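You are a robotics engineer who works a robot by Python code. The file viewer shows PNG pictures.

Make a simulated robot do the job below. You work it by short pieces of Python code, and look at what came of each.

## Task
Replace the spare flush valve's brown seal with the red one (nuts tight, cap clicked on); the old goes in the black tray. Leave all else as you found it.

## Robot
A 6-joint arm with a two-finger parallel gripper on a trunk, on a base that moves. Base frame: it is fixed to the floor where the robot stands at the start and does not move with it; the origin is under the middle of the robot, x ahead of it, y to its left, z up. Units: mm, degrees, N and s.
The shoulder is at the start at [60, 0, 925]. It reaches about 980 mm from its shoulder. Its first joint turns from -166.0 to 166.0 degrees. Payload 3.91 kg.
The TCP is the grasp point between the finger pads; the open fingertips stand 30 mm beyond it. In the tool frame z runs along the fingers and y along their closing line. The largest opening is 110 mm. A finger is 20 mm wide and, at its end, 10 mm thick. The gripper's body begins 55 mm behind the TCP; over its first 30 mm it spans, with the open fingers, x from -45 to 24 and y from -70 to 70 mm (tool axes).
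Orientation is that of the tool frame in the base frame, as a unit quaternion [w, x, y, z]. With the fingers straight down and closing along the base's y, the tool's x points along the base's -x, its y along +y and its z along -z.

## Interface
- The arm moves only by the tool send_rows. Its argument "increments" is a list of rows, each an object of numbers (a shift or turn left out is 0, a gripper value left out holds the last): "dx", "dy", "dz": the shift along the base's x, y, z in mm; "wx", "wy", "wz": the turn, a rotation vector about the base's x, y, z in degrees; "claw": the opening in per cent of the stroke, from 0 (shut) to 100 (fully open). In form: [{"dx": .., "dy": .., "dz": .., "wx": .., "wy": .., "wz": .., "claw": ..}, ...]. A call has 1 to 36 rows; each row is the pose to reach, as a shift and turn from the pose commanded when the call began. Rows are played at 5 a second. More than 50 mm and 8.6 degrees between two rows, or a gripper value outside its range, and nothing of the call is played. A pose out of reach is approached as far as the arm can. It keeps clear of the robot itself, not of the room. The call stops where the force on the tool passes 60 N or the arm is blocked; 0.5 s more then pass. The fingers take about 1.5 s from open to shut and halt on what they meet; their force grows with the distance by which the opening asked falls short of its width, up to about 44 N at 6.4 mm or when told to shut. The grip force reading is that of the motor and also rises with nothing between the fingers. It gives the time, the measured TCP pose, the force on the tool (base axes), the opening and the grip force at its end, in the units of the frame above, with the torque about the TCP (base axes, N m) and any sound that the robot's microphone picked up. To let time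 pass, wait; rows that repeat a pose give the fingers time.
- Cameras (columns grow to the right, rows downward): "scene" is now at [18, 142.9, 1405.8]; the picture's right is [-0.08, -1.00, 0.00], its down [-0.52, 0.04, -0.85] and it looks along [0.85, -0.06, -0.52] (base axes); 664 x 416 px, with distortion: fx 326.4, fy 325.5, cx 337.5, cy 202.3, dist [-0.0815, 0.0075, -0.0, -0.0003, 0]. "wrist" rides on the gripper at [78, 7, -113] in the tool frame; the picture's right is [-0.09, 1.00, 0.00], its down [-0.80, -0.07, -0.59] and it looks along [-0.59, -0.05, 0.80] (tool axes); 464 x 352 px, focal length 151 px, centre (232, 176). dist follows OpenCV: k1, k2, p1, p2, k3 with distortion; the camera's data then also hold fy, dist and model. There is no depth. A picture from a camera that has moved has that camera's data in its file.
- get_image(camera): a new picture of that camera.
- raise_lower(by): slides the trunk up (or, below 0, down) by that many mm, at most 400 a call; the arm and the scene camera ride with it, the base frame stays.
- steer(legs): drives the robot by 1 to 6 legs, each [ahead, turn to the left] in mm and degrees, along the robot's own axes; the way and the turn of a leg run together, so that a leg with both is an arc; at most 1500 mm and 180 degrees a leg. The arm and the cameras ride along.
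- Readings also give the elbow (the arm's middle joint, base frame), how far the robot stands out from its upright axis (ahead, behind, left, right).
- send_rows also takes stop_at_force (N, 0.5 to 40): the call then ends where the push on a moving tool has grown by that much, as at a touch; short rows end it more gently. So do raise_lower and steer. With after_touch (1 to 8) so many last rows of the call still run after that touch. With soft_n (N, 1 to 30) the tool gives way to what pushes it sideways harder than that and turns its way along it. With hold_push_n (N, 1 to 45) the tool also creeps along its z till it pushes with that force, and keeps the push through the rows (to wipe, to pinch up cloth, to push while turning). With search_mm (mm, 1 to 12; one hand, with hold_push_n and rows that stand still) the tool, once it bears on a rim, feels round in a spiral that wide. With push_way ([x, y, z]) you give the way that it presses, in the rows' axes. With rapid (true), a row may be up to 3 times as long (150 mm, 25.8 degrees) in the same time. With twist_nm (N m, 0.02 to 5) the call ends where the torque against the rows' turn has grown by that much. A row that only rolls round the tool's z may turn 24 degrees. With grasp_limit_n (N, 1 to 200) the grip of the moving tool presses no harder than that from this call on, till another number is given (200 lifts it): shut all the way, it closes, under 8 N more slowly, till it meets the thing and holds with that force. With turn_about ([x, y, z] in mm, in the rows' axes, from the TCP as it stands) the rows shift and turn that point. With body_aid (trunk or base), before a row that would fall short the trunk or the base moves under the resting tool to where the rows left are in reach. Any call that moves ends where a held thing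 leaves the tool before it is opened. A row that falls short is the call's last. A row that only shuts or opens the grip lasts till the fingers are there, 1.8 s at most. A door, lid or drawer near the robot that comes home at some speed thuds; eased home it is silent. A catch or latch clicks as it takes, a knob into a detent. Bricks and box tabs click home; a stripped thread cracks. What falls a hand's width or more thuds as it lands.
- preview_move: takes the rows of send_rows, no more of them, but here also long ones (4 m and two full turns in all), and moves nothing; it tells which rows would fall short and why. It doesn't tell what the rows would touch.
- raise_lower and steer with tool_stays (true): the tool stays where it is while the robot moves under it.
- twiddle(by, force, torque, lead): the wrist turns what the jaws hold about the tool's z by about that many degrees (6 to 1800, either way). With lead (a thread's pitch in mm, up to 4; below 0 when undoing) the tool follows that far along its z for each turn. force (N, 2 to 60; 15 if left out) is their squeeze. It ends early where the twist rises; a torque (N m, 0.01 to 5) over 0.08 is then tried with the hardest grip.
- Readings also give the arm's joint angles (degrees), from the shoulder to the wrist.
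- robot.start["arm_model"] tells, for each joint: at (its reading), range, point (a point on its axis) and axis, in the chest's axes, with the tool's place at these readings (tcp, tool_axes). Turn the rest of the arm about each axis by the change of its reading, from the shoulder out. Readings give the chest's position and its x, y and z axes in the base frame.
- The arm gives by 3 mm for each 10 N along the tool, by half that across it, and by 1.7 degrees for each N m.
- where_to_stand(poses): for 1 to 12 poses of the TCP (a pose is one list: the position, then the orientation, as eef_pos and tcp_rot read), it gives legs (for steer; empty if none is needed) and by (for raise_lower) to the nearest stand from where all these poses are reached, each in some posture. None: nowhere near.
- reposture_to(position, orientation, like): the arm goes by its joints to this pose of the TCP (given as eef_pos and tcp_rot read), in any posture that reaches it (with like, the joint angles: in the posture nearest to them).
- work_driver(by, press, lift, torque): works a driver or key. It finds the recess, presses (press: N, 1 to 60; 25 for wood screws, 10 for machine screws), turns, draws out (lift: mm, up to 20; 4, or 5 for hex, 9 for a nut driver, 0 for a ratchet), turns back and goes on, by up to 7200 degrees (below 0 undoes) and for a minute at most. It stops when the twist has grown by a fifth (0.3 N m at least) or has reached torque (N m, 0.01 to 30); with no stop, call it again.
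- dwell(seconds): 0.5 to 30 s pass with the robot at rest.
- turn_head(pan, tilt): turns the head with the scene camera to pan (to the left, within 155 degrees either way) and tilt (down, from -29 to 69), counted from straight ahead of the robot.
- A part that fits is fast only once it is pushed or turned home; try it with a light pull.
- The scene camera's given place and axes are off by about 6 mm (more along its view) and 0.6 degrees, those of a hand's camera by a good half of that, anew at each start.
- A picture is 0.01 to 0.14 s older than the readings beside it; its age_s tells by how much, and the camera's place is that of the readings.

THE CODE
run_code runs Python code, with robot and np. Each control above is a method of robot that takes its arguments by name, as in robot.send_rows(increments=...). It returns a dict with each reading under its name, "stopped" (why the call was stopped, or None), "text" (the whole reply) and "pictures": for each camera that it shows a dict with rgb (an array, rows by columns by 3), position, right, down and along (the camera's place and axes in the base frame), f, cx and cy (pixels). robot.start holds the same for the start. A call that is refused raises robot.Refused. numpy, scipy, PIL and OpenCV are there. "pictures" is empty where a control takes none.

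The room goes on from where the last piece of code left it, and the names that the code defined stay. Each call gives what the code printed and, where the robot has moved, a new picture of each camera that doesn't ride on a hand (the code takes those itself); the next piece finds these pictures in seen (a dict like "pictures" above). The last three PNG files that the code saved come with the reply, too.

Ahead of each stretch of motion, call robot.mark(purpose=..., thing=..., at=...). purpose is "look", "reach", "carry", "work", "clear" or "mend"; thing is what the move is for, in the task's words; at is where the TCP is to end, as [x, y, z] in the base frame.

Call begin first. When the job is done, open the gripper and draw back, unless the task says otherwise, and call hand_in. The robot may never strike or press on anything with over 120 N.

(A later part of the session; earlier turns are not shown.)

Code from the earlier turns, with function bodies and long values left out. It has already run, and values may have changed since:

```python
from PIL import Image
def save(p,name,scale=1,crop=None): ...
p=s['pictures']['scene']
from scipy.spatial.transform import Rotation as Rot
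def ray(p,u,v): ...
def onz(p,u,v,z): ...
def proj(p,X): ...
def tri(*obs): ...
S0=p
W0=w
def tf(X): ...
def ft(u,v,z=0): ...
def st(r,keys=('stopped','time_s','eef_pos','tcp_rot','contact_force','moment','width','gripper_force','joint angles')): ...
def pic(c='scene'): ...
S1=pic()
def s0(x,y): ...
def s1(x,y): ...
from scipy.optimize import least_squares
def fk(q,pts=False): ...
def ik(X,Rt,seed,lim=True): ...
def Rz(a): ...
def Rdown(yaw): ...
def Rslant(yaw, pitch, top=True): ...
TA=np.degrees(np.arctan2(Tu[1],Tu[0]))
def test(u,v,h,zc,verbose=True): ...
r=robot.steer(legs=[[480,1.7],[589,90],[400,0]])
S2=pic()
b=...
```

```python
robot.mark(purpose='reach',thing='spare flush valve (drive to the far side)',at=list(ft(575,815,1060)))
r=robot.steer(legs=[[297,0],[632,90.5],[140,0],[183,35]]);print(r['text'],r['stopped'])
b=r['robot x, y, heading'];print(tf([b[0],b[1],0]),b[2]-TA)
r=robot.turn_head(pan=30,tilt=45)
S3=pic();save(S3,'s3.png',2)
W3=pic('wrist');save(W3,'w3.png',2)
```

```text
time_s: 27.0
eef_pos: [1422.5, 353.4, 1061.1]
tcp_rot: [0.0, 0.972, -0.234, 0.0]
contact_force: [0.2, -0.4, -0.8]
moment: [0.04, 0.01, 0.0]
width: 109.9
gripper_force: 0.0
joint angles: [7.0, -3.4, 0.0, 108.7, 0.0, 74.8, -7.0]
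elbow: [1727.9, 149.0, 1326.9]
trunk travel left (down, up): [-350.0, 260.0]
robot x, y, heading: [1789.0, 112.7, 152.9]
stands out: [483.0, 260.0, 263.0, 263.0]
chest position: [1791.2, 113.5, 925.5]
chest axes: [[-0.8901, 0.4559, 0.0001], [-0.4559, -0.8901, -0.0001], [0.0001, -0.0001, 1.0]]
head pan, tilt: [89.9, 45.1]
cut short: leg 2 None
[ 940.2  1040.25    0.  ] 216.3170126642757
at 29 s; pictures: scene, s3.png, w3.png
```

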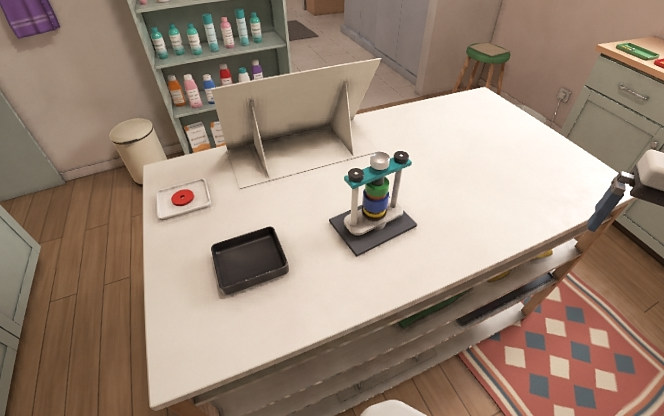

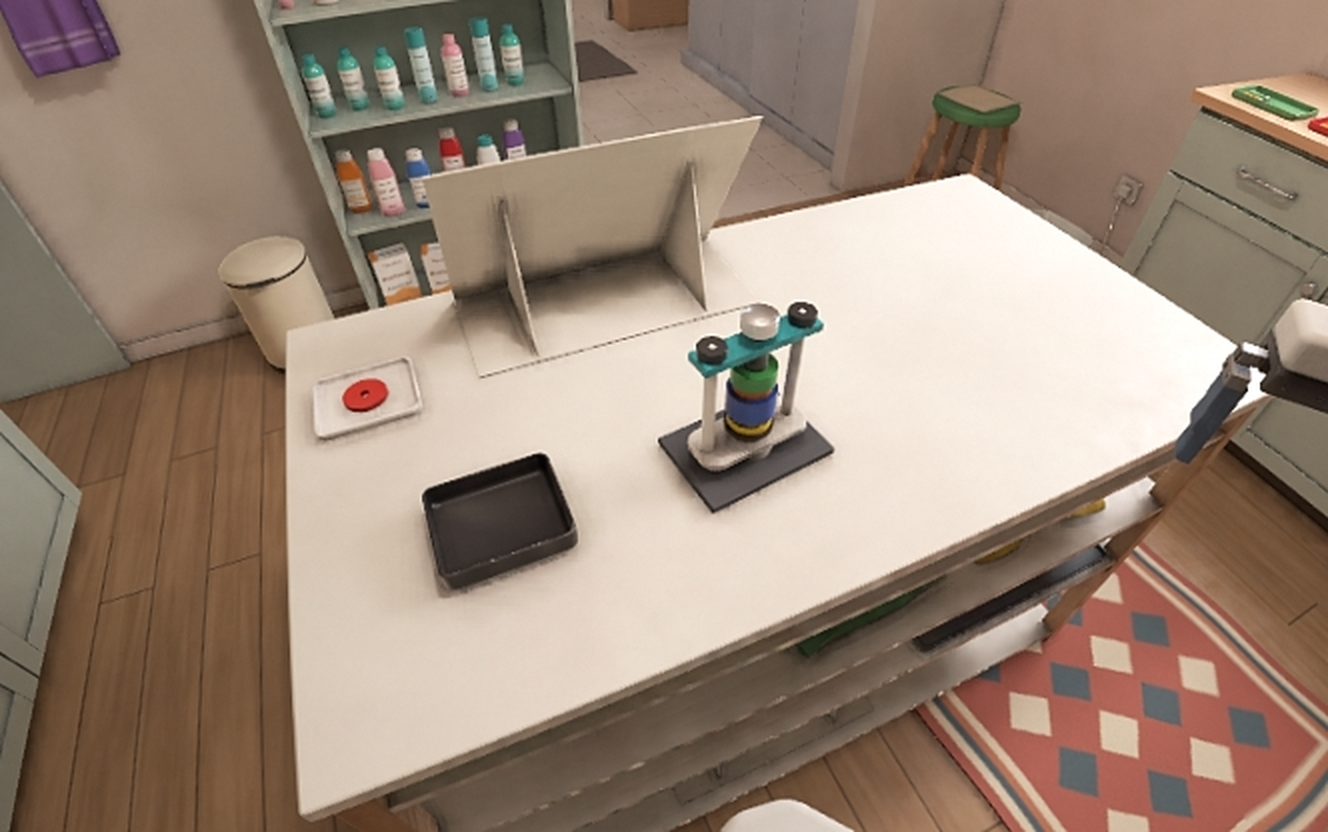

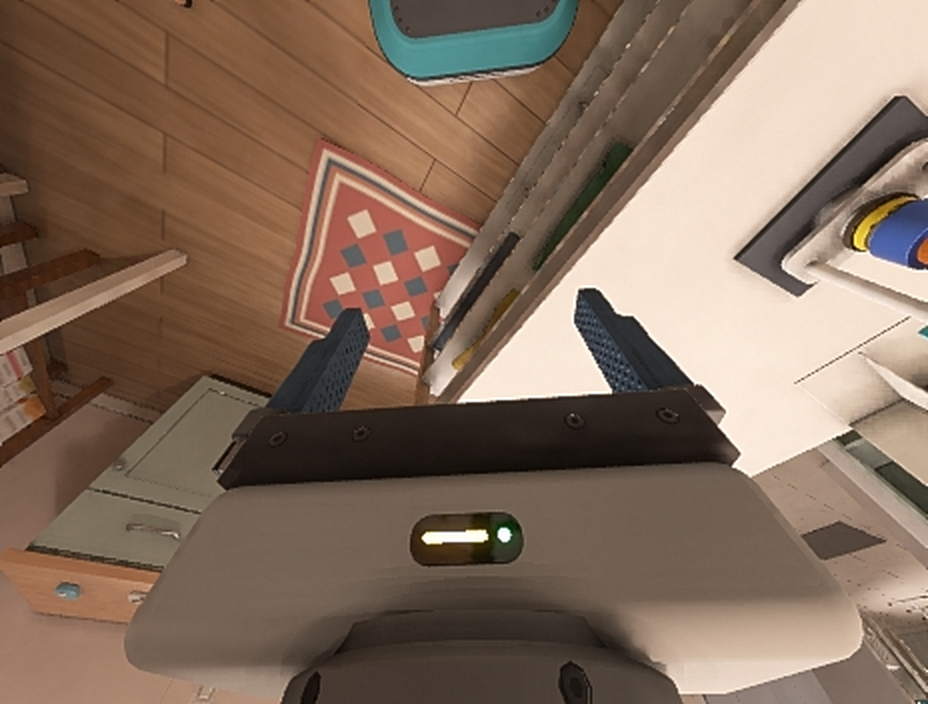

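```python
def avgpic(c='scene',n=6):
    ps=[pic(c) for _ in range(n)];p=dict(ps[-1]);p['rgb']=np.mean([q['rgb'].astype(float) for q in ps],0);return p
S3=avgpic()
save(S3,'c1.png',10,(325,145,425,260))
save(W3,'c2.png',8,(360,40,464,180))
save(S0,'c3.png',14,(318,120,378,190))
```

```text
at 29 s; pictures: c1.png, c2.png, c3.png
```

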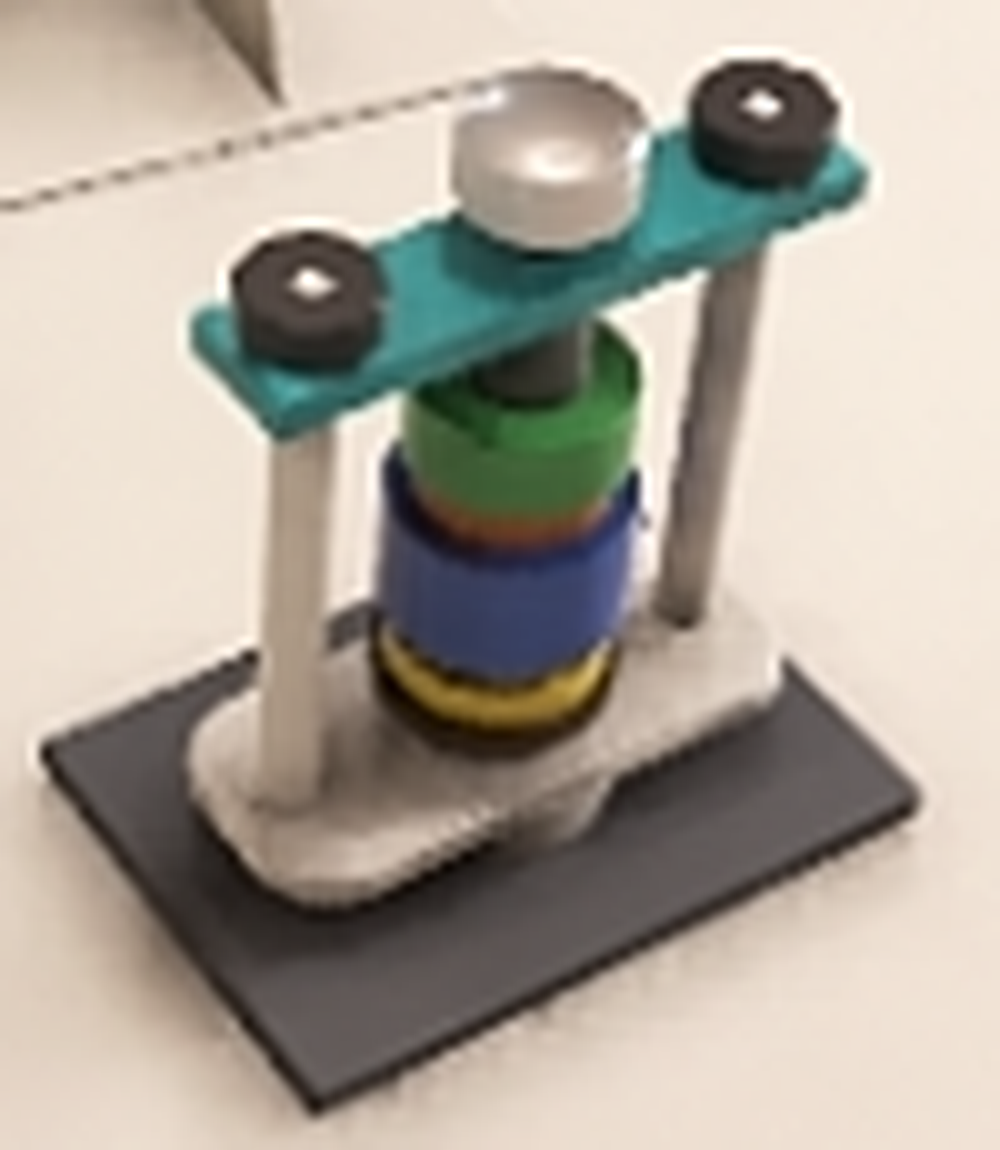

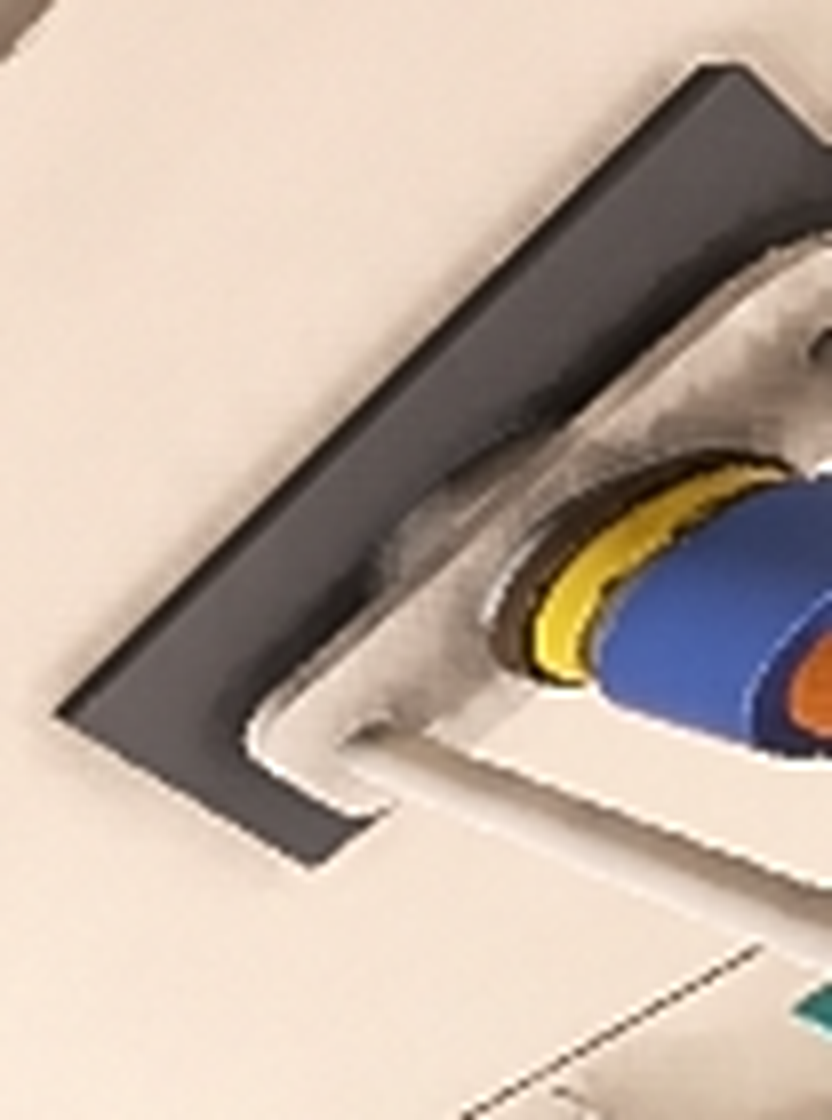

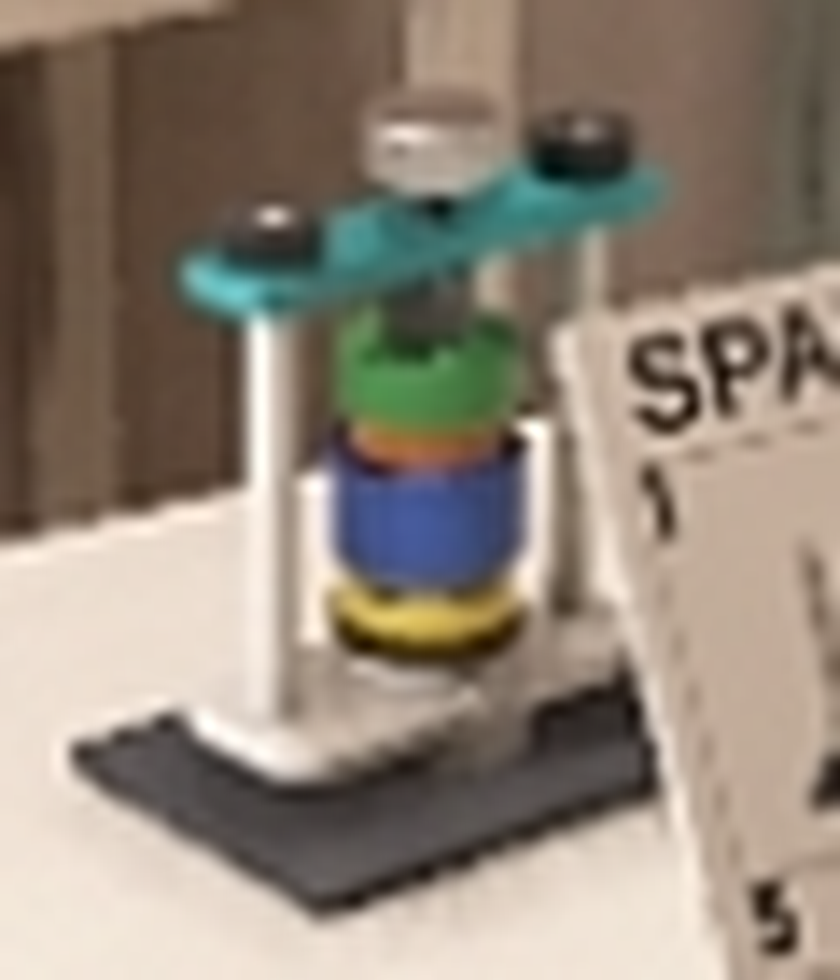

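```python
OBS={'studL':[(S0,318+272/14,120+215/14),(S1,317.8,139.7),(S2,350+385/9,100+85/9),(S3,401.2,155.3)],
'studR':[(S0,318+583/14,120+125/14),(S1,368,135.5),(S2,350+493/9,100+303/9),(S3,356.2,173.2)],
'A':[(S0,318+70/14,120+748/14),(S1,307.2,182.8),(S3,416.8,224.5)],
'B':[(S1,369.3,176.3),(S2,350+637/9,100+868/9),(S3,356.5,254.5)],
'C':[(S2,350+228/9,100+912/9),(S3,329,219.8)],
'D':[(S0,318+322/14,120+898/14),(S2,350+112/9,100+540/9)],
'red':[(S1,545.2,279.8),(S2,225+269/6,230+561/6),(S3,182.7,197)],
't00':[(S0,157.5,351),(S2,261,67),(S3,486,87)],
't01':[(S0,139,203.5),(S1,92,158),(S2,414,67)],
't10':[(S0,526,193.5),(S1,643,380.5),(S2,145,382),(S3,143.5,165.5)],
't11':[(S1,503,148),(S2,543,378),(S3,149.5,407)],
'cardTL':[(S0,358,143),(S1,238.5,209.8),(S2,278,61),(S3,381,58.7)],
'cardTR':[(S1,539,203.5),(S3,212.5,88.5)]}
def corr(p,c):
    Rc=np.stack([p['right'],p['down'],p['along']],1);q=dict(p)
    R2=Rc@Rot.from_rotvec(np.radians(c[3:6])).as_matrix()
    q['position']=np.array(p['position'])+Rc@c[:3];q['right'],q['down'],q['along']=R2.T
    return q
names=list(OBS)
X0=np.array([tri(*OBS[n])[0] for n in names])
def res(x):
    c=x[:6];X=x[6:].reshape(-1,3);r=[c[:3]/5,c[3:]/0.5]
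    for n,Xi in zip(names,X):
        for p,u,v in OBS[n]: r.append((proj(corr(p,c),Xi)-[u,v])/0.4)
    return np.concatenate(r)
s=least_squares(res,np.r_[np.zeros(6),X0.ravel()]);CS=s.x[:6];print(CS,np.sqrt(np.mean(s.fun[6:]**2))*.4)
PX=dict(zip(names,s.x[6:].reshape(-1,3)))
for n in names: print(n,PX[n],tf(PX[n]))
d=PX['studR']-PX['studL'];print(np.linalg.norm(d),np.degrees(np.arctan2(d[1],d[0])))
d=PX['B']-PX['A'];print(np.linalg.norm(d),np.degrees(np.arctan2(d[1],d[0])))
print(proj(W3,[PX['A'],PX['B'],PX['D']]),(360+65/8, 40+712/8),(360+737/8,40+67/8),(360+315/8,40+868/8))
```

```text
[-2.79 -2.44  1.96 -0.03  0.47  0.52] 0.2728229973635589
studL [1169.25   45.74  988.35] [722.75 456.04 988.35]
studR [1228.01  -45.64  988.43] [830.77 467.71 988.43]
A [1202.85  101.75  817.07] [687.69 511.16 817.07]
B [1292.78  -37.98  817.93] [852.9  529.05 817.93]
C [1194.81 -102.21  816.29] [866.5  412.69 816.29]
D [1103.03   38.53  816.61] [699.56 393.6  816.61]
red [1134.89 -478.9   818.74] [1176.55  190.54  818.74]
t00 [441.57 485.8  805.24] [  3.57   2.21 805.24]
t01 [1051.01  775.97  804.88] [ 16.79 677.08 804.88]
t10 [ 996.05 -658.64  803.76] [1275.16  -14.06  803.76]
t11 [1601.76 -367.2   806.59] [1285.59  658.05  806.59]
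cardTL [ 873.1    14.21 1069.63] [ 618.41  177.09 1069.63]
cardTR [1050.95 -360.1  1070.48] [1032.75  168.63 1070.48]
108.64409023442086 -57.25383790911101
166.17540566876366 -57.235478798511046
[[368.14 132.4 ]
 [451.23  52.14]
 [398.19 151.2 ]] (368.125, 129.0) (452.125, 48.375) (399.375, 148.5)
at 29 s; pictures: none, as the robot has not moved
```

```python
from PIL import ImageDraw
VC=np.array([1198.6,0.05,0]);VA=-57.25
def vf(a,b,z): return VC+Rz(VA)@np.array([a,b,0.])+np.array([0,0,z])
def fv(X): return Rz(VA).T@(np.array(X,float)-VC)
def circ(C,r,n=72,R=np.eye(3)):
    t=np.linspace(0,2*np.pi,n+1);return np.array(C)+(np.stack([r*np.cos(t),r*np.sin(t),0*t],1))@R.T
def overlay(p,curves,crop,scale,name=None,gam=1):
    im=255*(np.asarray(p['rgb'],float)/255)**gam
    im=Image.fromarray(im[crop[1]:crop[3],crop[0]:crop[2]].astype(np.uint8));im=im.resize((im.width*scale,im.height*scale),Image.BICUBIC)
    d=ImageDraw.Draw(im)
    for c in curves:
        uv=(np.atleast_2d(proj(p,c))-crop[:2])*scale
        if len(uv)==1: x,y=uv[0];d.line([x-6,y,x+6,y],fill=(255,0,255));d.line([x,y-6,x,y+6],fill=(255,0,255))
        else: d.line([tuple(a) for a in uv],fill=(255,0,255),width=1)
    if name: im.save(name)
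    return im
def zfront(p,u,v,r,C=None):
    # height at which ray meets near side of a cylinder radius r about valve axis
    o,d=ray(p,u,v);C=VC if C is None else C
    a=d[:2]@d[:2];b=2*(o[:2]-C[:2])@d[:2];c=(o[:2]-C[:2])@(o[:2]-C[:2])-r*r
    t=(-b-np.sqrt(b*b-4*a*c))/2/a;return o[2]+t*d[2]
S3c=corr(S3,CS);S0c=corr(S0,CS);S1c=corr(S1,CS);S2c=corr(S2,CS)
for n,w,z in [('cap',19.7,1000),('green',23.7,925),('blue',25.7,890),('yellow',23.3,860),('seal',25,853),('tube',11,945)]:
    print(n,w*((vf(0,0,z)-S3c['position'])@S3c['along'])/326)
print('nut',15.3*((PX['studR']-S3c['position'])@S3c['along'])/326)
for n,x,y,r in [('capbot',545,250,18),('capedge',547,188,18),('greentop',518,445,23),('greenbot',512,515,23),('orangebot',508,548,19.5),('bluetop',508,562,25.5),('bluebot',498,680,25.5),('yelbot',495,728,24.5),('sealbot',492,757,26.5)]:
    print(n,zfront(S3c,325+x/10,145+y/10,r))
for n,x,y,r in [('capbot',435,197,18),('greentop',428,365,23),('greenbot',428,432,23),('orangebot',428,463,19.5),('bluetop',428,478,25.5),('bluebot',428,590,25.5),('yelbot',428,643,24.5),('sealbot',428,662,26.5)]:
    print(n,zfront(S0c,318+x/14,120+y/14,r))
print('nutbot',zfront(S3c,325+31,145+37.2,13.5,PX['studR']),zfront(S3c,325+31,145+33.3,13.5,PX['studR']))
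for n,o in dict(brC1=[(S3c,325+27.5,145+41.3),(S2c,350+568/9,100+388/9)],brC2=[(S3c,325+19.3,145+32),(S2c,350+443/9,100+395/9)],brC3=[(S3c,325+86.8,145+17.5),(S0c,318+182/14,120+265/14)]).items():
    X,e=tri(*o);print(n,fv(X),e)
```

```text
cap 37.86383347493361
green 49.41405308102776
blue 55.53843863835547
yellow 51.87074883458936
seal 56.035547899020884
tube 22.45677909527678
nut 28.877869909576955
capbot 987.4653066504746
capedge 1002.4516423848452
greentop 940.9488776768993
greenbot 921.4548514174132
orangebot 908.5308836438212
bluetop 910.358053409817
bluebot 874.7127341723618
yelbot 858.3510986729273
sealbot 851.074789088983
capbot 986.441692446288
greentop 940.4755950513629
greenbot 920.9190023050612
orangebot 910.2778660203369
bluetop 908.3888342742838
bluebot 874.7168245918535
yelbot 857.992758594786
sealbot 853.0662975968714
nutbot 976.7599739898233 986.4587611100337
brC1 [ 71.88  15.53 974.8 ] [0.4, 0.4]
brC2 [ 70.87 -15.46 974.48] [0.5, 0.5]
brC3 [-72.65  14.76 972.94] [0.6, 0.6]
at 29 s; pictures: none, as the robot has not moved
```

```python
LAST=r
def upd(r):
    global LAST
    LAST=r;return r
def cur():
    q=LAST['tcp_rot'];return np.array(LAST['eef_pos'],float),Rot.from_quat([q[1],q[2],q[3],q[0]]).as_matrix()
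def plan(wps,v=170,w=35,ease=True):
    """wps: list of (X,R or None,width mm or None[,speed]); returns rows"""
    X0,R0=cur();P=[X0];Rs=[R0];C=[None];T=[0.]
    for wp in wps:
        X,R,c=wp[:3];sp=wp[3] if len(wp)>3 else v
        X=np.array(X,float);R=Rs[-1] if R is None else R
        ang=np.degrees(Rot.from_matrix(R@Rs[-1].T).magnitude())
        T.append(T[-1]+max(np.linalg.norm(X-P[-1])/sp,ang/w,0.02));P.append(X);Rs.append(R);C.append(c)
    T=np.array(T);tot=T[-1]
    ta=min(0.4,tot/2) if ease else 0
    n=max(1,int(np.ceil((tot+ta)/0.2-1e-6)));TT=n*0.2;
    def sfun(t):
        if ta==0: return t/TT*tot
        vm=tot/(TT-ta)
        if t<ta: return vm*t*t/2/ta
        if t>TT-ta: return tot-vm*(TT-t)**2/2/ta
        return vm*(t-ta/2)
    rows=[];cw=LAST['width']
    CW=[cw]
    for c in C[1:]: CW.append(CW[-1] if c is None else c)
    for k in range(1,n+1):
        s=min(sfun(k*0.2),tot);i=min(max(np.searchsorted(T,s)-1,0),len(T)-2);f=(s-T[i])/(T[i+1]-T[i])
        X=P[i]+f*(P[i+1]-P[i]);R=Rot.from_rotvec(f*Rot.from_matrix(Rs[i+1]@Rs[i].T).as_rotvec()).as_matrix()@Rs[i]
        d=X-X0;rv=np.degrees(Rot.from_matrix(R@R0.T).as_rotvec())
        row=dict(zip(('dx','dy','dz','wx','wy','wz'),[round(float(a),3) for a in (*d,*rv)]))
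        cs=[c for c in C[1:i+2] if c is not None]
        if cs: row['claw']=float(np.clip(cs[-1]/1.1,0,100))
        rows.append(row)
    return rows
def show(r):
    X,R=cur();F=Rz(VA).T@np.array(r['contact_force'])
    print('t',r['time_s'],'stop',r['stopped'],'v',fv(X),'F',F,'M',Rz(VA).T@np.array(r['moment']),'w',r['width'],'g',r['gripper_force'],'q',r['joint angles'])
    known=('time_s','eef_pos','tcp_rot','contact_force','moment','width','gripper_force','joint angles','elbow','trunk travel','robot x','stands out','chest','head pan')
    for l in r['text'].split('\n'):
        if not l.startswith(known): print('   >>',l)
def go(wps,v=170,w=35,ease=True,hold=0,**kw):
    rows=plan(wps,v,w,ease);rows+= [dict(rows[-1])]*hold
    r=upd(robot.send_rows(increments=rows,**kw));show(r);return r
def grip(wmm,**kw):
    r=upd(robot.send_rows(increments=[{'claw':wmm/1.1}],**kw));show(r);return r
RD=Rdown(VA+180)
WP={}
def wpic(name,n=4):
    p=avgpic('wrist',n);p['tool']=cur();p['width']=LAST['width'];WP[name]=p;return p
W3['tool']=cur();WP['W3']=W3
robot.mark(purpose='reach',thing='cap',at=list(vf(0,0,1019)))
r=go([(vf(0,0,1075),RD,62)],v=200)
p=wpic('cap_pre');save(p,'w.png',3)
```

```text
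Traceback (most recent call last):
  File "code15", line 52, in <module>
    W3['tool']=cur();WP['W3']=W3
               ~~~^^
  File "code15", line 7, in cur
    q=LAST['tcp_rot'];return np.array(LAST['eef_pos'],float),Rot.from_quat([q[1],q[2],q[3],q[0]]).as_matrix()
      ~~~~^^^^^^^^^^^
TypeError: 'float' object is not subscriptable
at 29 s; pictures: none, as the robot has not moved
```

```python
upd(robot.dwell(seconds=0.5));show(LAST)
W3['tool']=cur();WP['W3']=W3
robot.mark(purpose='reach',thing='cap',at=list(vf(0,0,1019)))
r=go([(vf(0,0,1075),RD,62)],v=200)
p=wpic('cap_pre');save(p,'w.png',3)
```

```text
t 29.2 stop None v [-176.28  379.49 1061.  ] F [-0.14 -0.03  1.3 ] M [ 0.    0.02 -0.02] w 109.9 g 0.0 q [7.0, -3.4, 0.0, 108.7, 0.0, 74.8, -6.9]
   >> mean force: [-0.07, 0.1, -0.65]
t 32.4 stop None v [   0.56   -1.07 1074.6 ] F [-0.2   0.61  0.6 ] M [0.01 0.01 0.01] w 62.3 g 0.1 q [-41.9, 22.4, 0.0, 73.7, -0.2, 84.0, 72.1]
   >> joints allow a turn about the tool's z of: [100.0, -240.0]
at 32 s; pictures: scene, w.png
```

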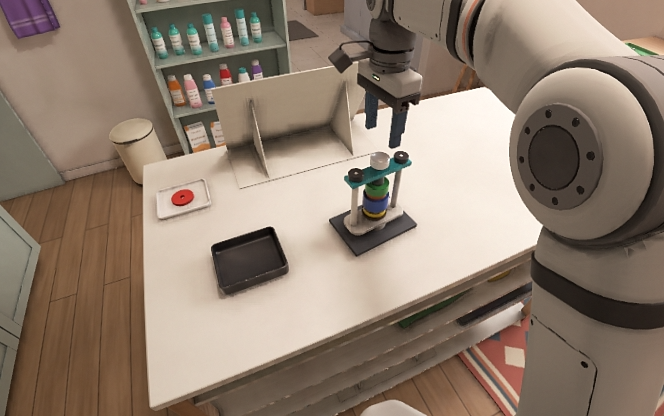

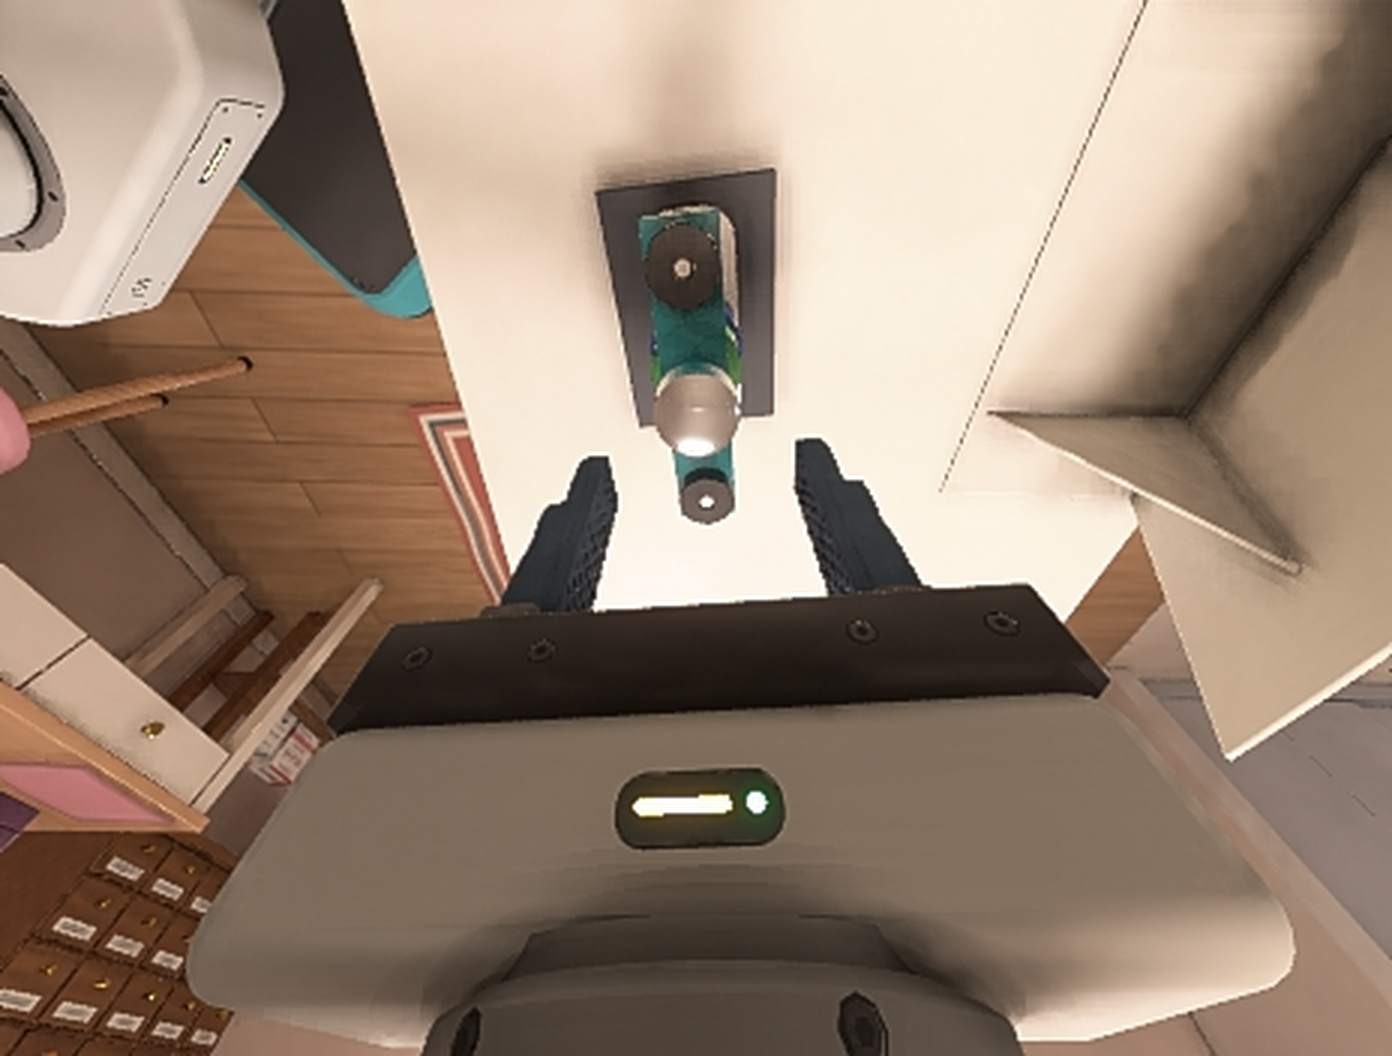

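```python
def tpt(p,x): X,R=p['tool'];return X+np.atleast_2d(x)@R.T
def fingers(p):
    h=p['width']/2;cs=[]
    for s in(-1,1):
        cs.append(tpt(p,[[10,s*h,0],[10,s*h,30],[-10,s*h,30],[-10,s*h,0]]));cs.append(tpt(p,[[10,s*h,30],[10,s*(h+10),30]]))
    return cs
p=WP['cap_pre']
cs=[[PX[k]] for k in('A','B','C','D','studL','studR')]+[circ(vf(0,0,1002),19),circ(vf(0,0,987),19),circ(vf(54.3,0,987),14),circ(vf(-54.3,0,987),14)]+fingers(p)
overlay(p,cs,(180,50,290,180),9,'o1.png',0.8)
S4=avgpic();S4['tool']=cur();S4['width']=LAST['width']
overlay(corr(S4,CS),fingers(S4),(320,20,430,190),7,'o2.png',0.8)
```

```text
at 32 s; pictures: o1.png, o2.png
```

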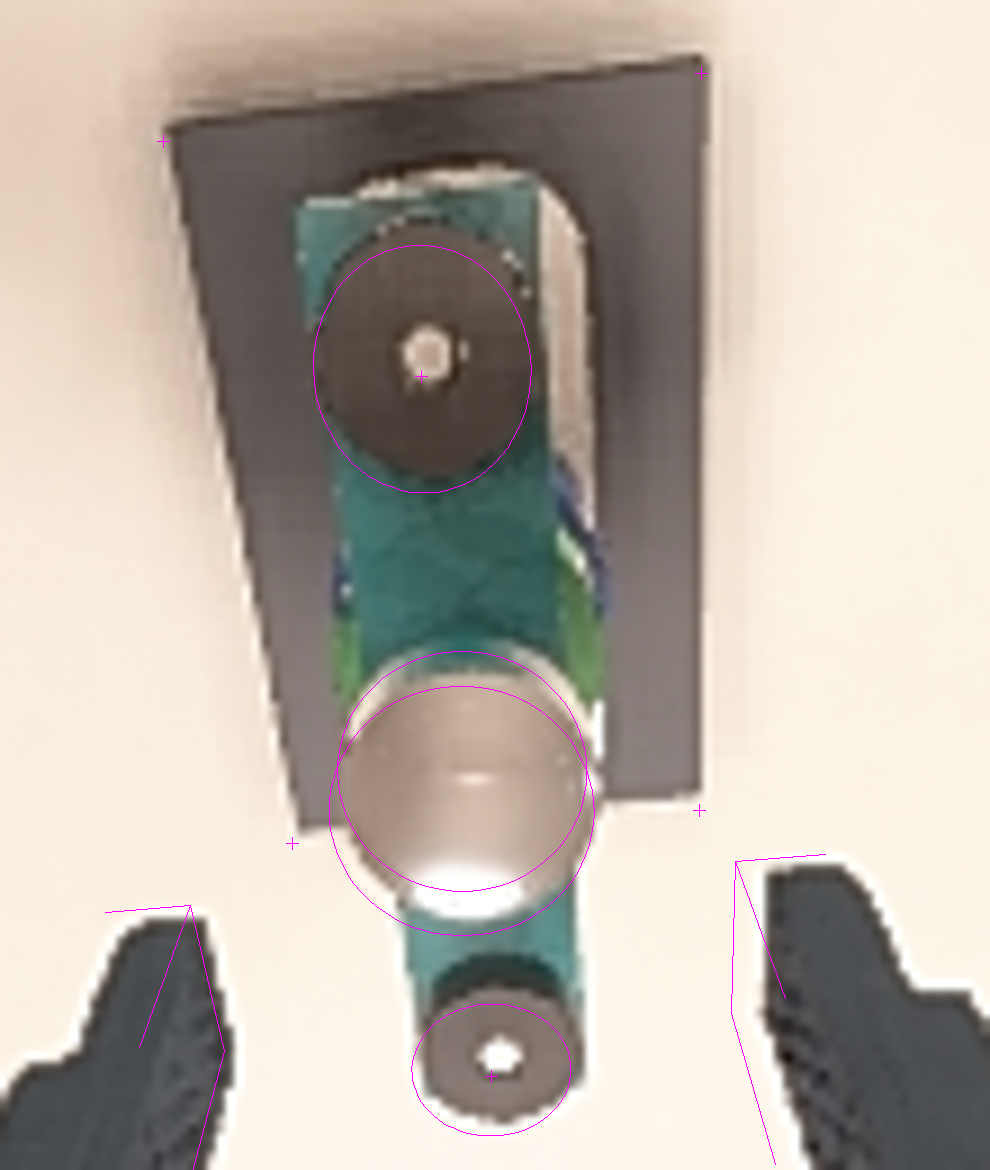

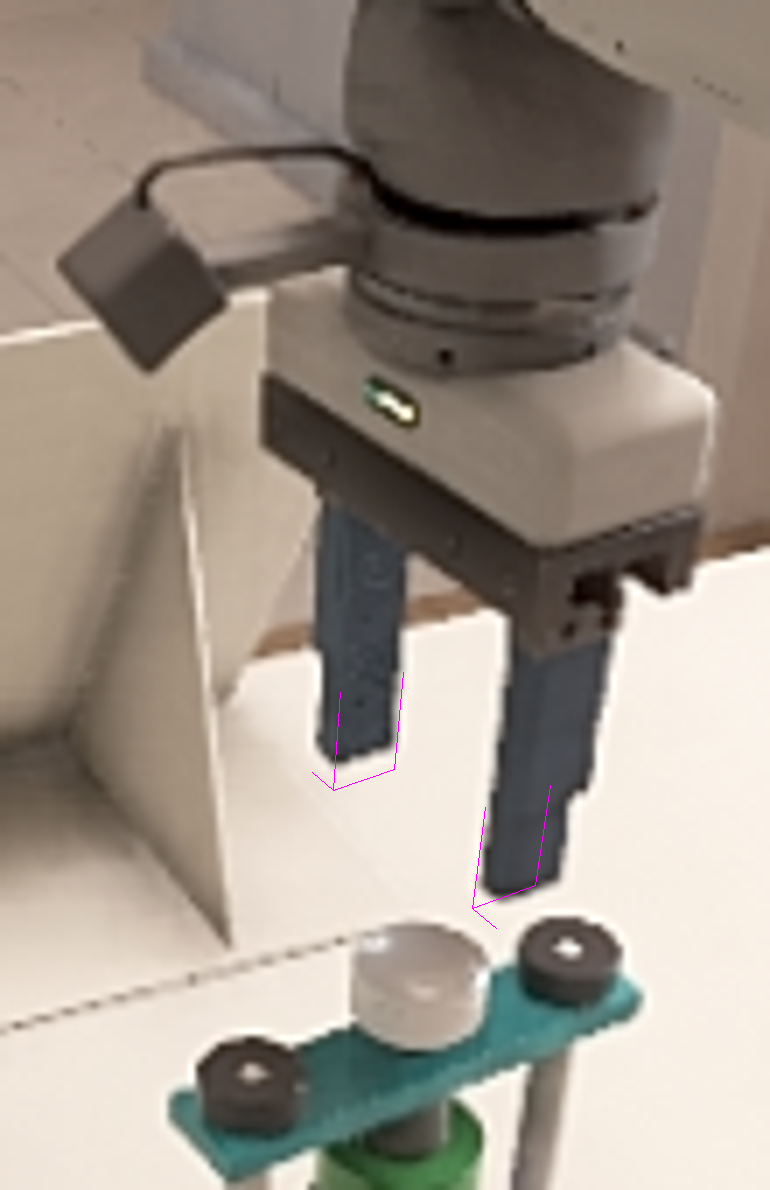

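```python
W3['width']=109.9;W3['tool']=(np.array([1422.5,353.4,1061.1]),Rot.from_quat([0.972,-0.234,0,0]).as_matrix())
overlay(W3,fingers(W3),(150,135,330,205),7,'o1.png',0.7)
overlay(W3,[],(360,40,464,160),9,'o2.png',0.8)
overlay(corr(S4,CS),[],(360,105,415,160),16,'o3.png',0.7)
```

```text
at 32 s; pictures: o1.png, o2.png, o3.png
```

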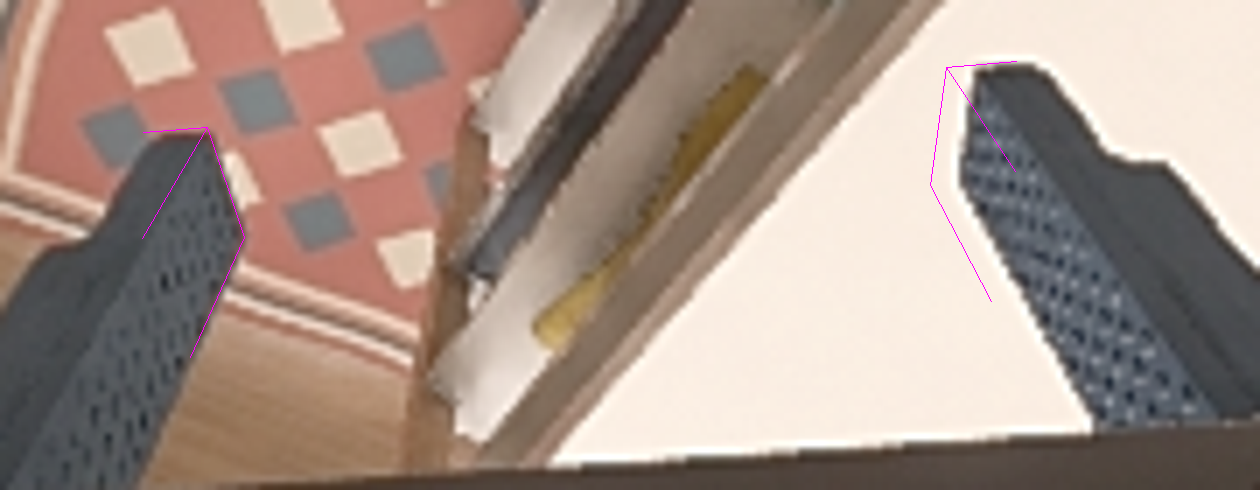

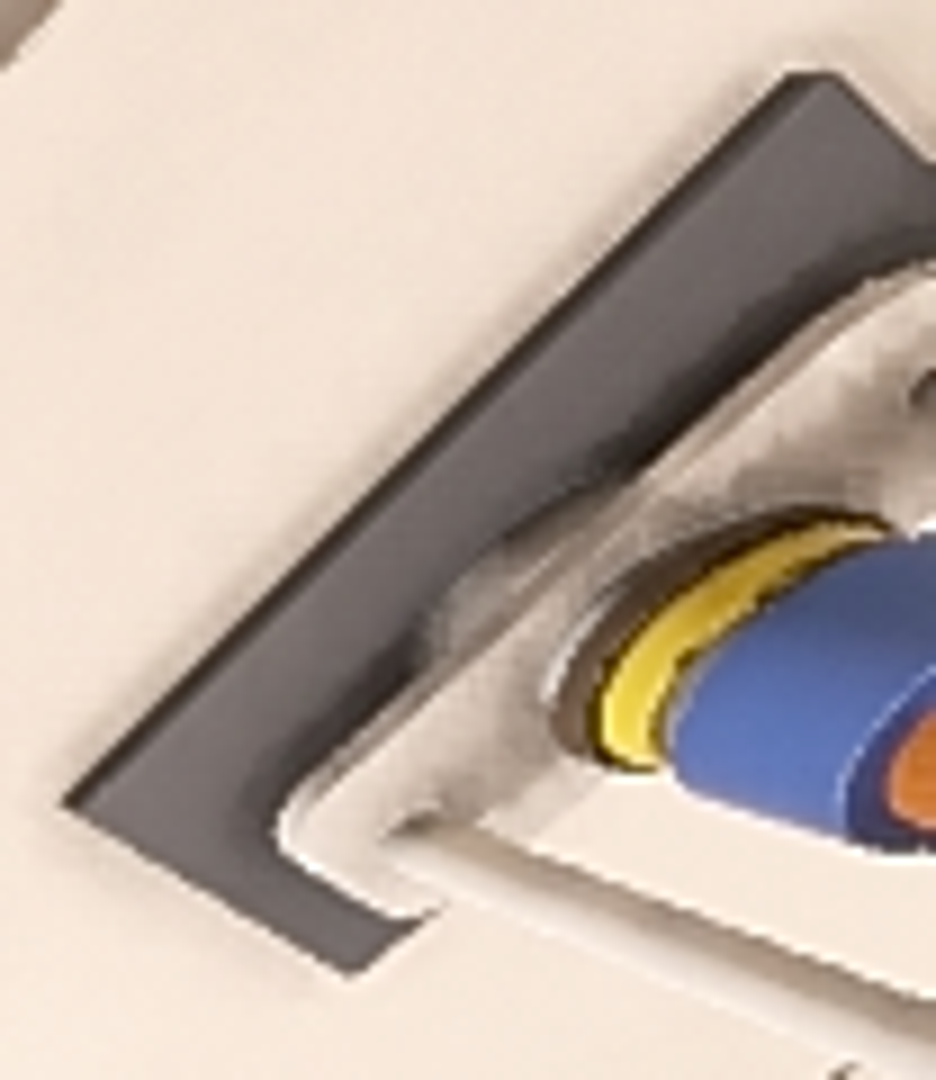

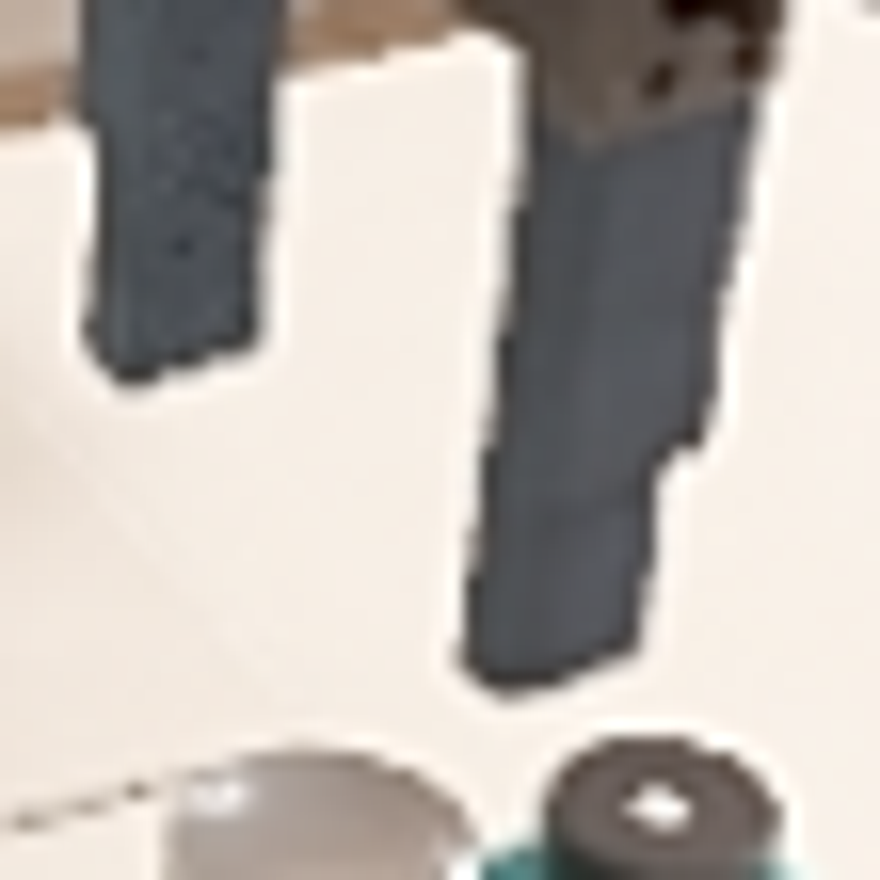

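```python
p=WP['cap_pre']
def z9(x,y): return (p,180+x/9,50+y/9)
OBS['A']+=[z9(299,833),(W3,360+78/9,40+803/9)]
OBS['B']+=[z9(166,130),(W3,360+830/9,40+73/9)]
OBS['C']+=[z9(706,58)]
OBS['D']+=[z9(701,793),(W3,360+355/9,40+978/9)]
OBS['studR']+=[z9(428,354)];OBS['studL']+=[z9(499,1056)]
# finger observations: (picture, sx, sy, outer, u, v)
FOBS=[(p,1,-1,0,*z9(204,918)[1:]),(p,-1,-1,0,*z9(234,1055)[1:]),(p,1,1,0,*z9(767,872)[1:]),(p,-1,1,0,*z9(764,1018)[1:]),
(W3,1,-1,0,150+208/7,135+131/7),(W3,-1,-1,0,150+246/7,135+240/7),(W3,1,1,0,150+975/7,135+69/7),(W3,-1,1,0,150+960/7,135+185/7),
(S4,1,1,0,360+125/16,105+390/16),(S4,-1,1,0,360+258/16,105+350/16),(S4,1,-1,0,360+457/16,105+668/16),(S4,1,-1,8,360+505/16,105+703/16),(S4,-1,-1,8,360+640/16,105+657/16)]
OLD=[S0,S1,S2]
def isw(p): return 'dist' not in p
def pert(p,e):
    q=dict(p);R=Rz(e[3]);q['position']=p['position']+e[:3]
    for k in('right','down','along'): q[k]=R@p[k]
    return q
def BA(flen=0.5,verbose=True):
    global CS,CW,PX,FP
    names=list(OBS);X0=np.array([PX[n] if n in PX else tri(*OBS[n])[0] for n in names])
    def cam(p,x):
        q=corr(p,x[6:12] if isw(p) else x[:6])
        for i,o in enumerate(OLD):
            if p is o: q=pert(q,x[15+4*i:19+4*i])
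        return q
    def res(x):
        r=[x[:3]/5,x[3:6]/.5,x[6:9]/3,x[9:12]/.35,[x[12]/flen,x[13]/0.5,x[14]/0.5],x[15:27]/np.tile([3,3,.7,.2],3)]
        X=x[27:].reshape(-1,3);cache={}
        def cm(p):
            if id(p) not in cache: cache[id(p)]=cam(p,x)
            return cache[id(p)]
        for n,Xi in zip(names,X):
            for p,u,v in OBS[n]: r.append((proj(cm(p),Xi)-[u,v])/(0.3 if n[0]!='t' else 0.6))
        for p,sx,sy,o,u,v in FOBS:
            r.append((proj(cm(p),tpt(p,[sx*(10+x[14]),sy*(p['width']/2+o+x[13]),30+x[12]]))-[u,v])/(0.3 if isw(p) else 0.6))
        return np.concatenate(r)
    s=least_squares(res,np.r_[np.zeros(27),X0.ravel()],loss='soft_l1',f_scale=2)
    CS,CW,FP=s.x[:6],s.x[6:12],s.x[12:15];PX=dict(zip(names,s.x[27:].reshape(-1,3)))
    sd=np.sqrt(np.diag(np.linalg.inv(s.jac.T@s.jac)))
    if verbose:
        print('CS',CS,'CW',CW,'FP',FP,'old',s.x[15:27],'rms',np.sqrt(np.mean(s.fun[27:]**2)),'max',np.abs(s.fun).max())
        print('sd',sd[:15])
        for i,n in enumerate(names): print(n,fv(PX[n]),sd[27+3*i:30+3*i])
    return s
s=BA(0.5);print(s.fun[-26:].round(1))
s=BA(5);print(s.fun[-26:].round(1))
```

```text
CS [-1.81  3.33  2.96 -0.03  0.35  0.43] CW [-1.78 -1.27  3.32 -0.11 -0.21  0.26] FP [-0.12  0.7  -0.48] old [ 0.15  0.95  0.2  -0.16  2.29  1.41 -0.75 -0.19  0.54  0.31 -0.21 -0.11] rms 0.6736301454648395 max 2.4921104673322247
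sd [1.76 0.98 2.22 0.06 0.13 0.13 0.33 0.52 0.98 0.14 0.1  0.09 0.5  0.26 0.15]
studL [-53.38   1.11 982.06] [0.5  0.54 0.88]
studR [ 55.36   1.14 982.04] [0.44 0.43 0.89]
A [-82.38  60.01 809.98] [0.73 0.58 1.06]
B [ 84.07  60.18 810.99] [0.7  0.62 1.03]
C [ 84.89 -57.73 809.18] [0.7  0.66 1.32]
D [-82.64 -58.23 809.89] [0.74 0.64 1.19]
red [ 370.79 -312.48  811.27] [1.53 1.62 1.2 ]
t00 [-818.92 -375.04  798.98] [2.84 2.87 1.92]
t01 [-733.11  297.34  798.19] [3.1  3.39 2.31]
t10 [ 447.25 -527.38  796.09] [2.2  2.29 1.57]
t11 [529.74 142.78 798.9 ] [1.95 1.9  1.64]
cardTL [-187.45 -266.16 1063.63] [1.15 1.07 0.9 ]
cardTR [ 224.86 -319.22 1064.05] [1.43 1.36 0.94]
[-1.8 -0.8 -0.5  0.5  0.4 -2.  -0.6 -1.5  1.8  2.5  0.7  1.   0.1  0.6 -0.5 -0.1  0.2  0.2  0.2 -0.2 -0.5 -0.2 -0.9 -0.  -0.6 -0.5]
CS [-1.71  1.33  1.41 -0.02  0.35  0.42] CW [-1.83  0.35  1.26 -0.12 -0.19  0.27] FP [-2.95  0.64 -0.49] old [ 0.55  0.96  0.24 -0.16  2.06  1.46 -0.73 -0.19  0.46  0.3  -0.21 -0.11] rms 0.6761329781116959 max 2.5464149500335984
sd [1.76 1.93 2.54 0.06 0.13 0.13 0.33 1.44 1.95 0.14 0.1  0.09 2.42 0.26 0.15]
studL [-53.44   1.07 984.8 ] [0.5  0.54 2.44]
studR [ 55.26   1.11 984.78] [0.44 0.43 2.45]
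A [-82.46  59.9  812.77] [0.74 0.58 2.56]
B [ 83.93  60.09 813.81] [0.71 0.63 2.56]
C [ 84.74 -57.78 811.99] [0.7  0.66 2.69]
D [-82.73 -58.3  812.71] [0.75 0.64 2.63]
red [ 370.55 -312.38  814.09] [1.53 1.62 2.64]
t00 [-818.79 -375.11  801.76] [2.84 2.87 3.  ]
t01 [-733.03  297.18  800.97] [3.1  3.39 3.26]
t10 [ 446.98 -527.18  798.9 ] [2.2  2.29 2.82]
t11 [529.38 142.66 801.73] [1.95 1.9  2.87]
cardTL [-187.46 -266.14 1066.32] [1.14 1.07 2.42]
cardTR [ 224.68 -319.15 1066.75] [1.43 1.36 2.43]
[-1.8 -0.8 -0.5  0.6  0.4 -2.  -0.6 -1.5  1.7  2.5  0.7  1.1  0.2  0.6 -0.5 -0.1  0.2  0.2  0.2 -0.2 -0.5 -0.3 -0.9 -0.1 -0.6 -0.6]
at 32 s; pictures: none, as the robot has not moved
```

```python
s=BA(0.5,False)
VC=(PX['studL']+PX['studR'])/2;VC[2]=0
d=PX['studR']-PX['studL'];VA=np.degrees(np.arctan2(d[1],d[0]));RD=Rdown(VA+180);print(VC,VA)
def cw(p): return corr(p,CW if isw(p) else CS)
r=go([(vf(0,0,1010.5),RD,52)],v=110)
p=wpic('cap_at')
overlay(cw(p),[[PX[k]] for k in('A','B','C','D','studL','studR')]+[circ(vf(0,0,996),19),circ(vf(0,0,981),19)]+fingers(p),(170,40,300,205),7,'o1.png',0.8)
```

```text
[1200.09   -0.18    0.  ] -57.23328853088859
t 33.7 stop None v [   0.28    1.86 1009.3 ] F [-0.09  0.41 -0.8 ] M [-0.01  0.01 -0.01] w 52.8 g 0.0 q [-41.8, 22.7, 0.0, 83.1, -0.1, 74.3, 72.1]
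   >> joints allow a turn about the tool's z of: [100.0, -240.0]
at 34 s; pictures: scene, o1.png
```

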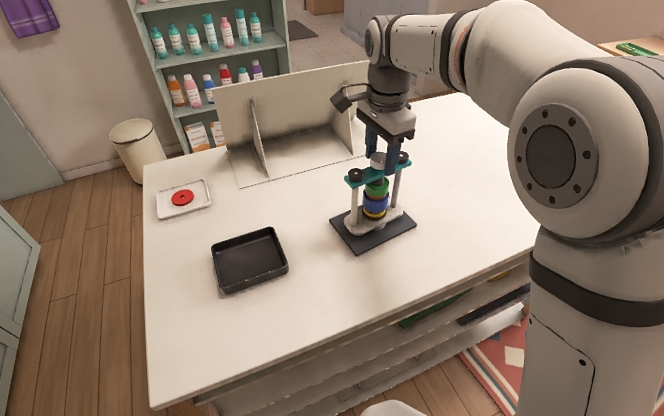

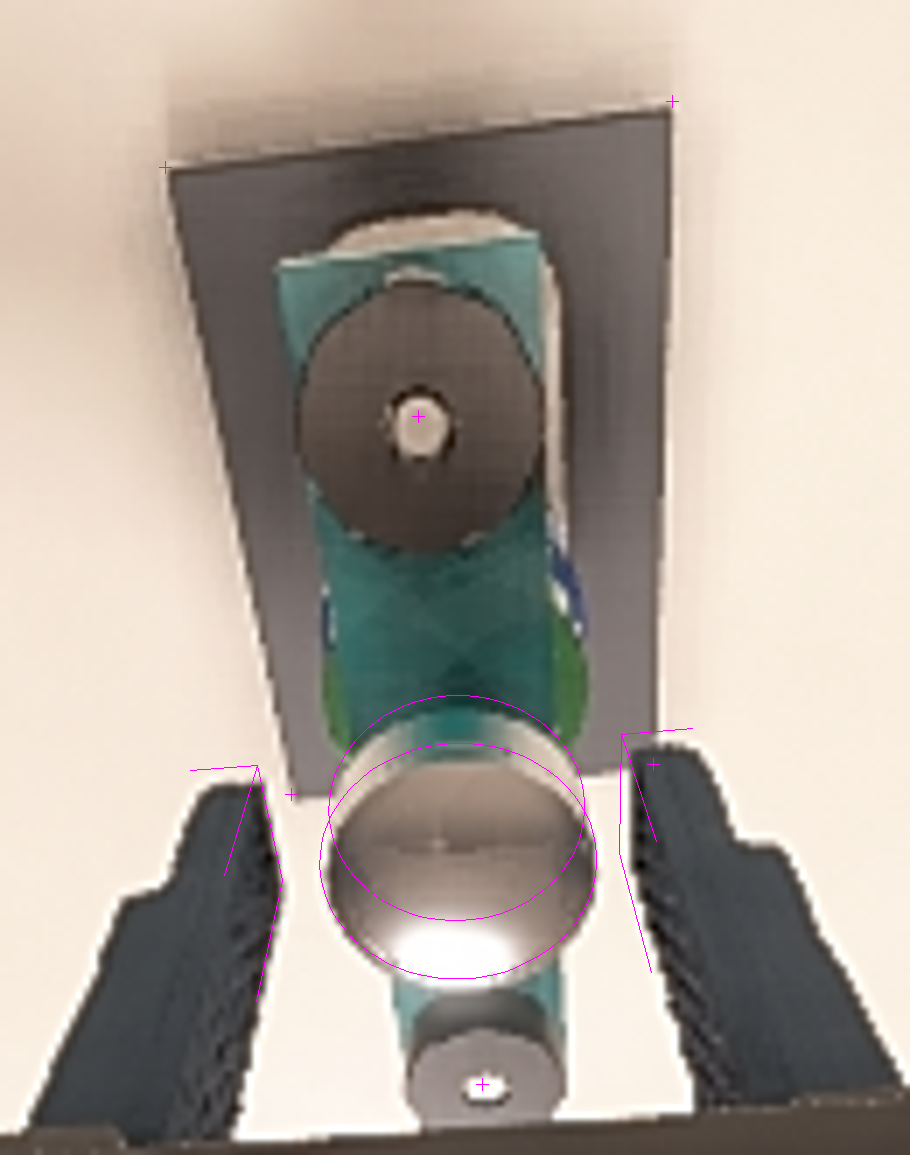

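```python
W0['tool']=(np.array([438.3,-45.7,1060.3]),Rdown(0))
for n,p in [('W0',W0),*WP.items()]:
    X,R=p['tool'];print(n,R.T@(p['position']-X),R.T@p['right'],R.T@p['along'],p['position'])
for i in range(3):
    g=robot.get_image(camera='wrist');print(g['text'],g['taken'],g['pictures']['wrist']['position'],g['pictures']['wrist']['along']*100)
print(LAST['text'])
```

```text
W0 [  78.5    6.2 -112.3] [-0.09  1.    0.  ] [-0.59 -0.05  0.8 ] [ 359.8  -39.5 1172.6]
W3 [  80.25    6.71 -112.5 ] [-0.09  1.   -0.  ] [-0.59 -0.05  0.8 ] [1490.9  310.9 1173.6]
cap_pre [  78.42    7.31 -111.22] [-0.09  1.    0.  ] [-0.59 -0.05  0.8 ] [1234.2  -71.3 1185.6]
cap_at [  78.13    7.95 -113.32] [-0.09  1.    0.  ] [-0.59 -0.05  0.8 ] [1237.3  -69.8 1122.4]
taken  [1237.3  -69.8 1122.4] [-27.48  53.04 -80.2 ]
taken  [1237.3  -69.8 1122.4] [-27.48  53.04 -80.2 ]
taken  [1237.3  -69.8 1122.4] [-27.48  53.04 -80.2 ]
time_s: 33.7
eef_pos: [1201.8, 0.6, 1009.3]
tcp_rot: [-0.001, 0.877, -0.48, -0.001]
contact_force: [0.3, 0.3, -0.8]
moment: [0.0, 0.01, -0.01]
width: 52.8
gripper_force: 0.0
joint angles: [-41.8, 22.7, 0.0, 83.1, -0.1, 74.3, 72.1]
elbow: [1557.1, 91.9, 1281.2]
joints allow a turn about the tool's z of: [100.0, -240.0]
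trunk travel left (down, up): [-350.0, 260.0]
robot x, y, heading: [1789.0, 112.7, 152.9]
stands out: [529.0, 260.0, 439.0, 263.0]
chest position: [1791.0, 113.6, 925.5]
chest axes: [[-0.8899, 0.4562, -0.0001], [-0.4562, -0.8899, -0.0001], [-0.0002, 0.0, 1.0]]
head pan, tilt: [30.1, 45.1]
at 34 s; pictures: none, as the robot has not moved
```

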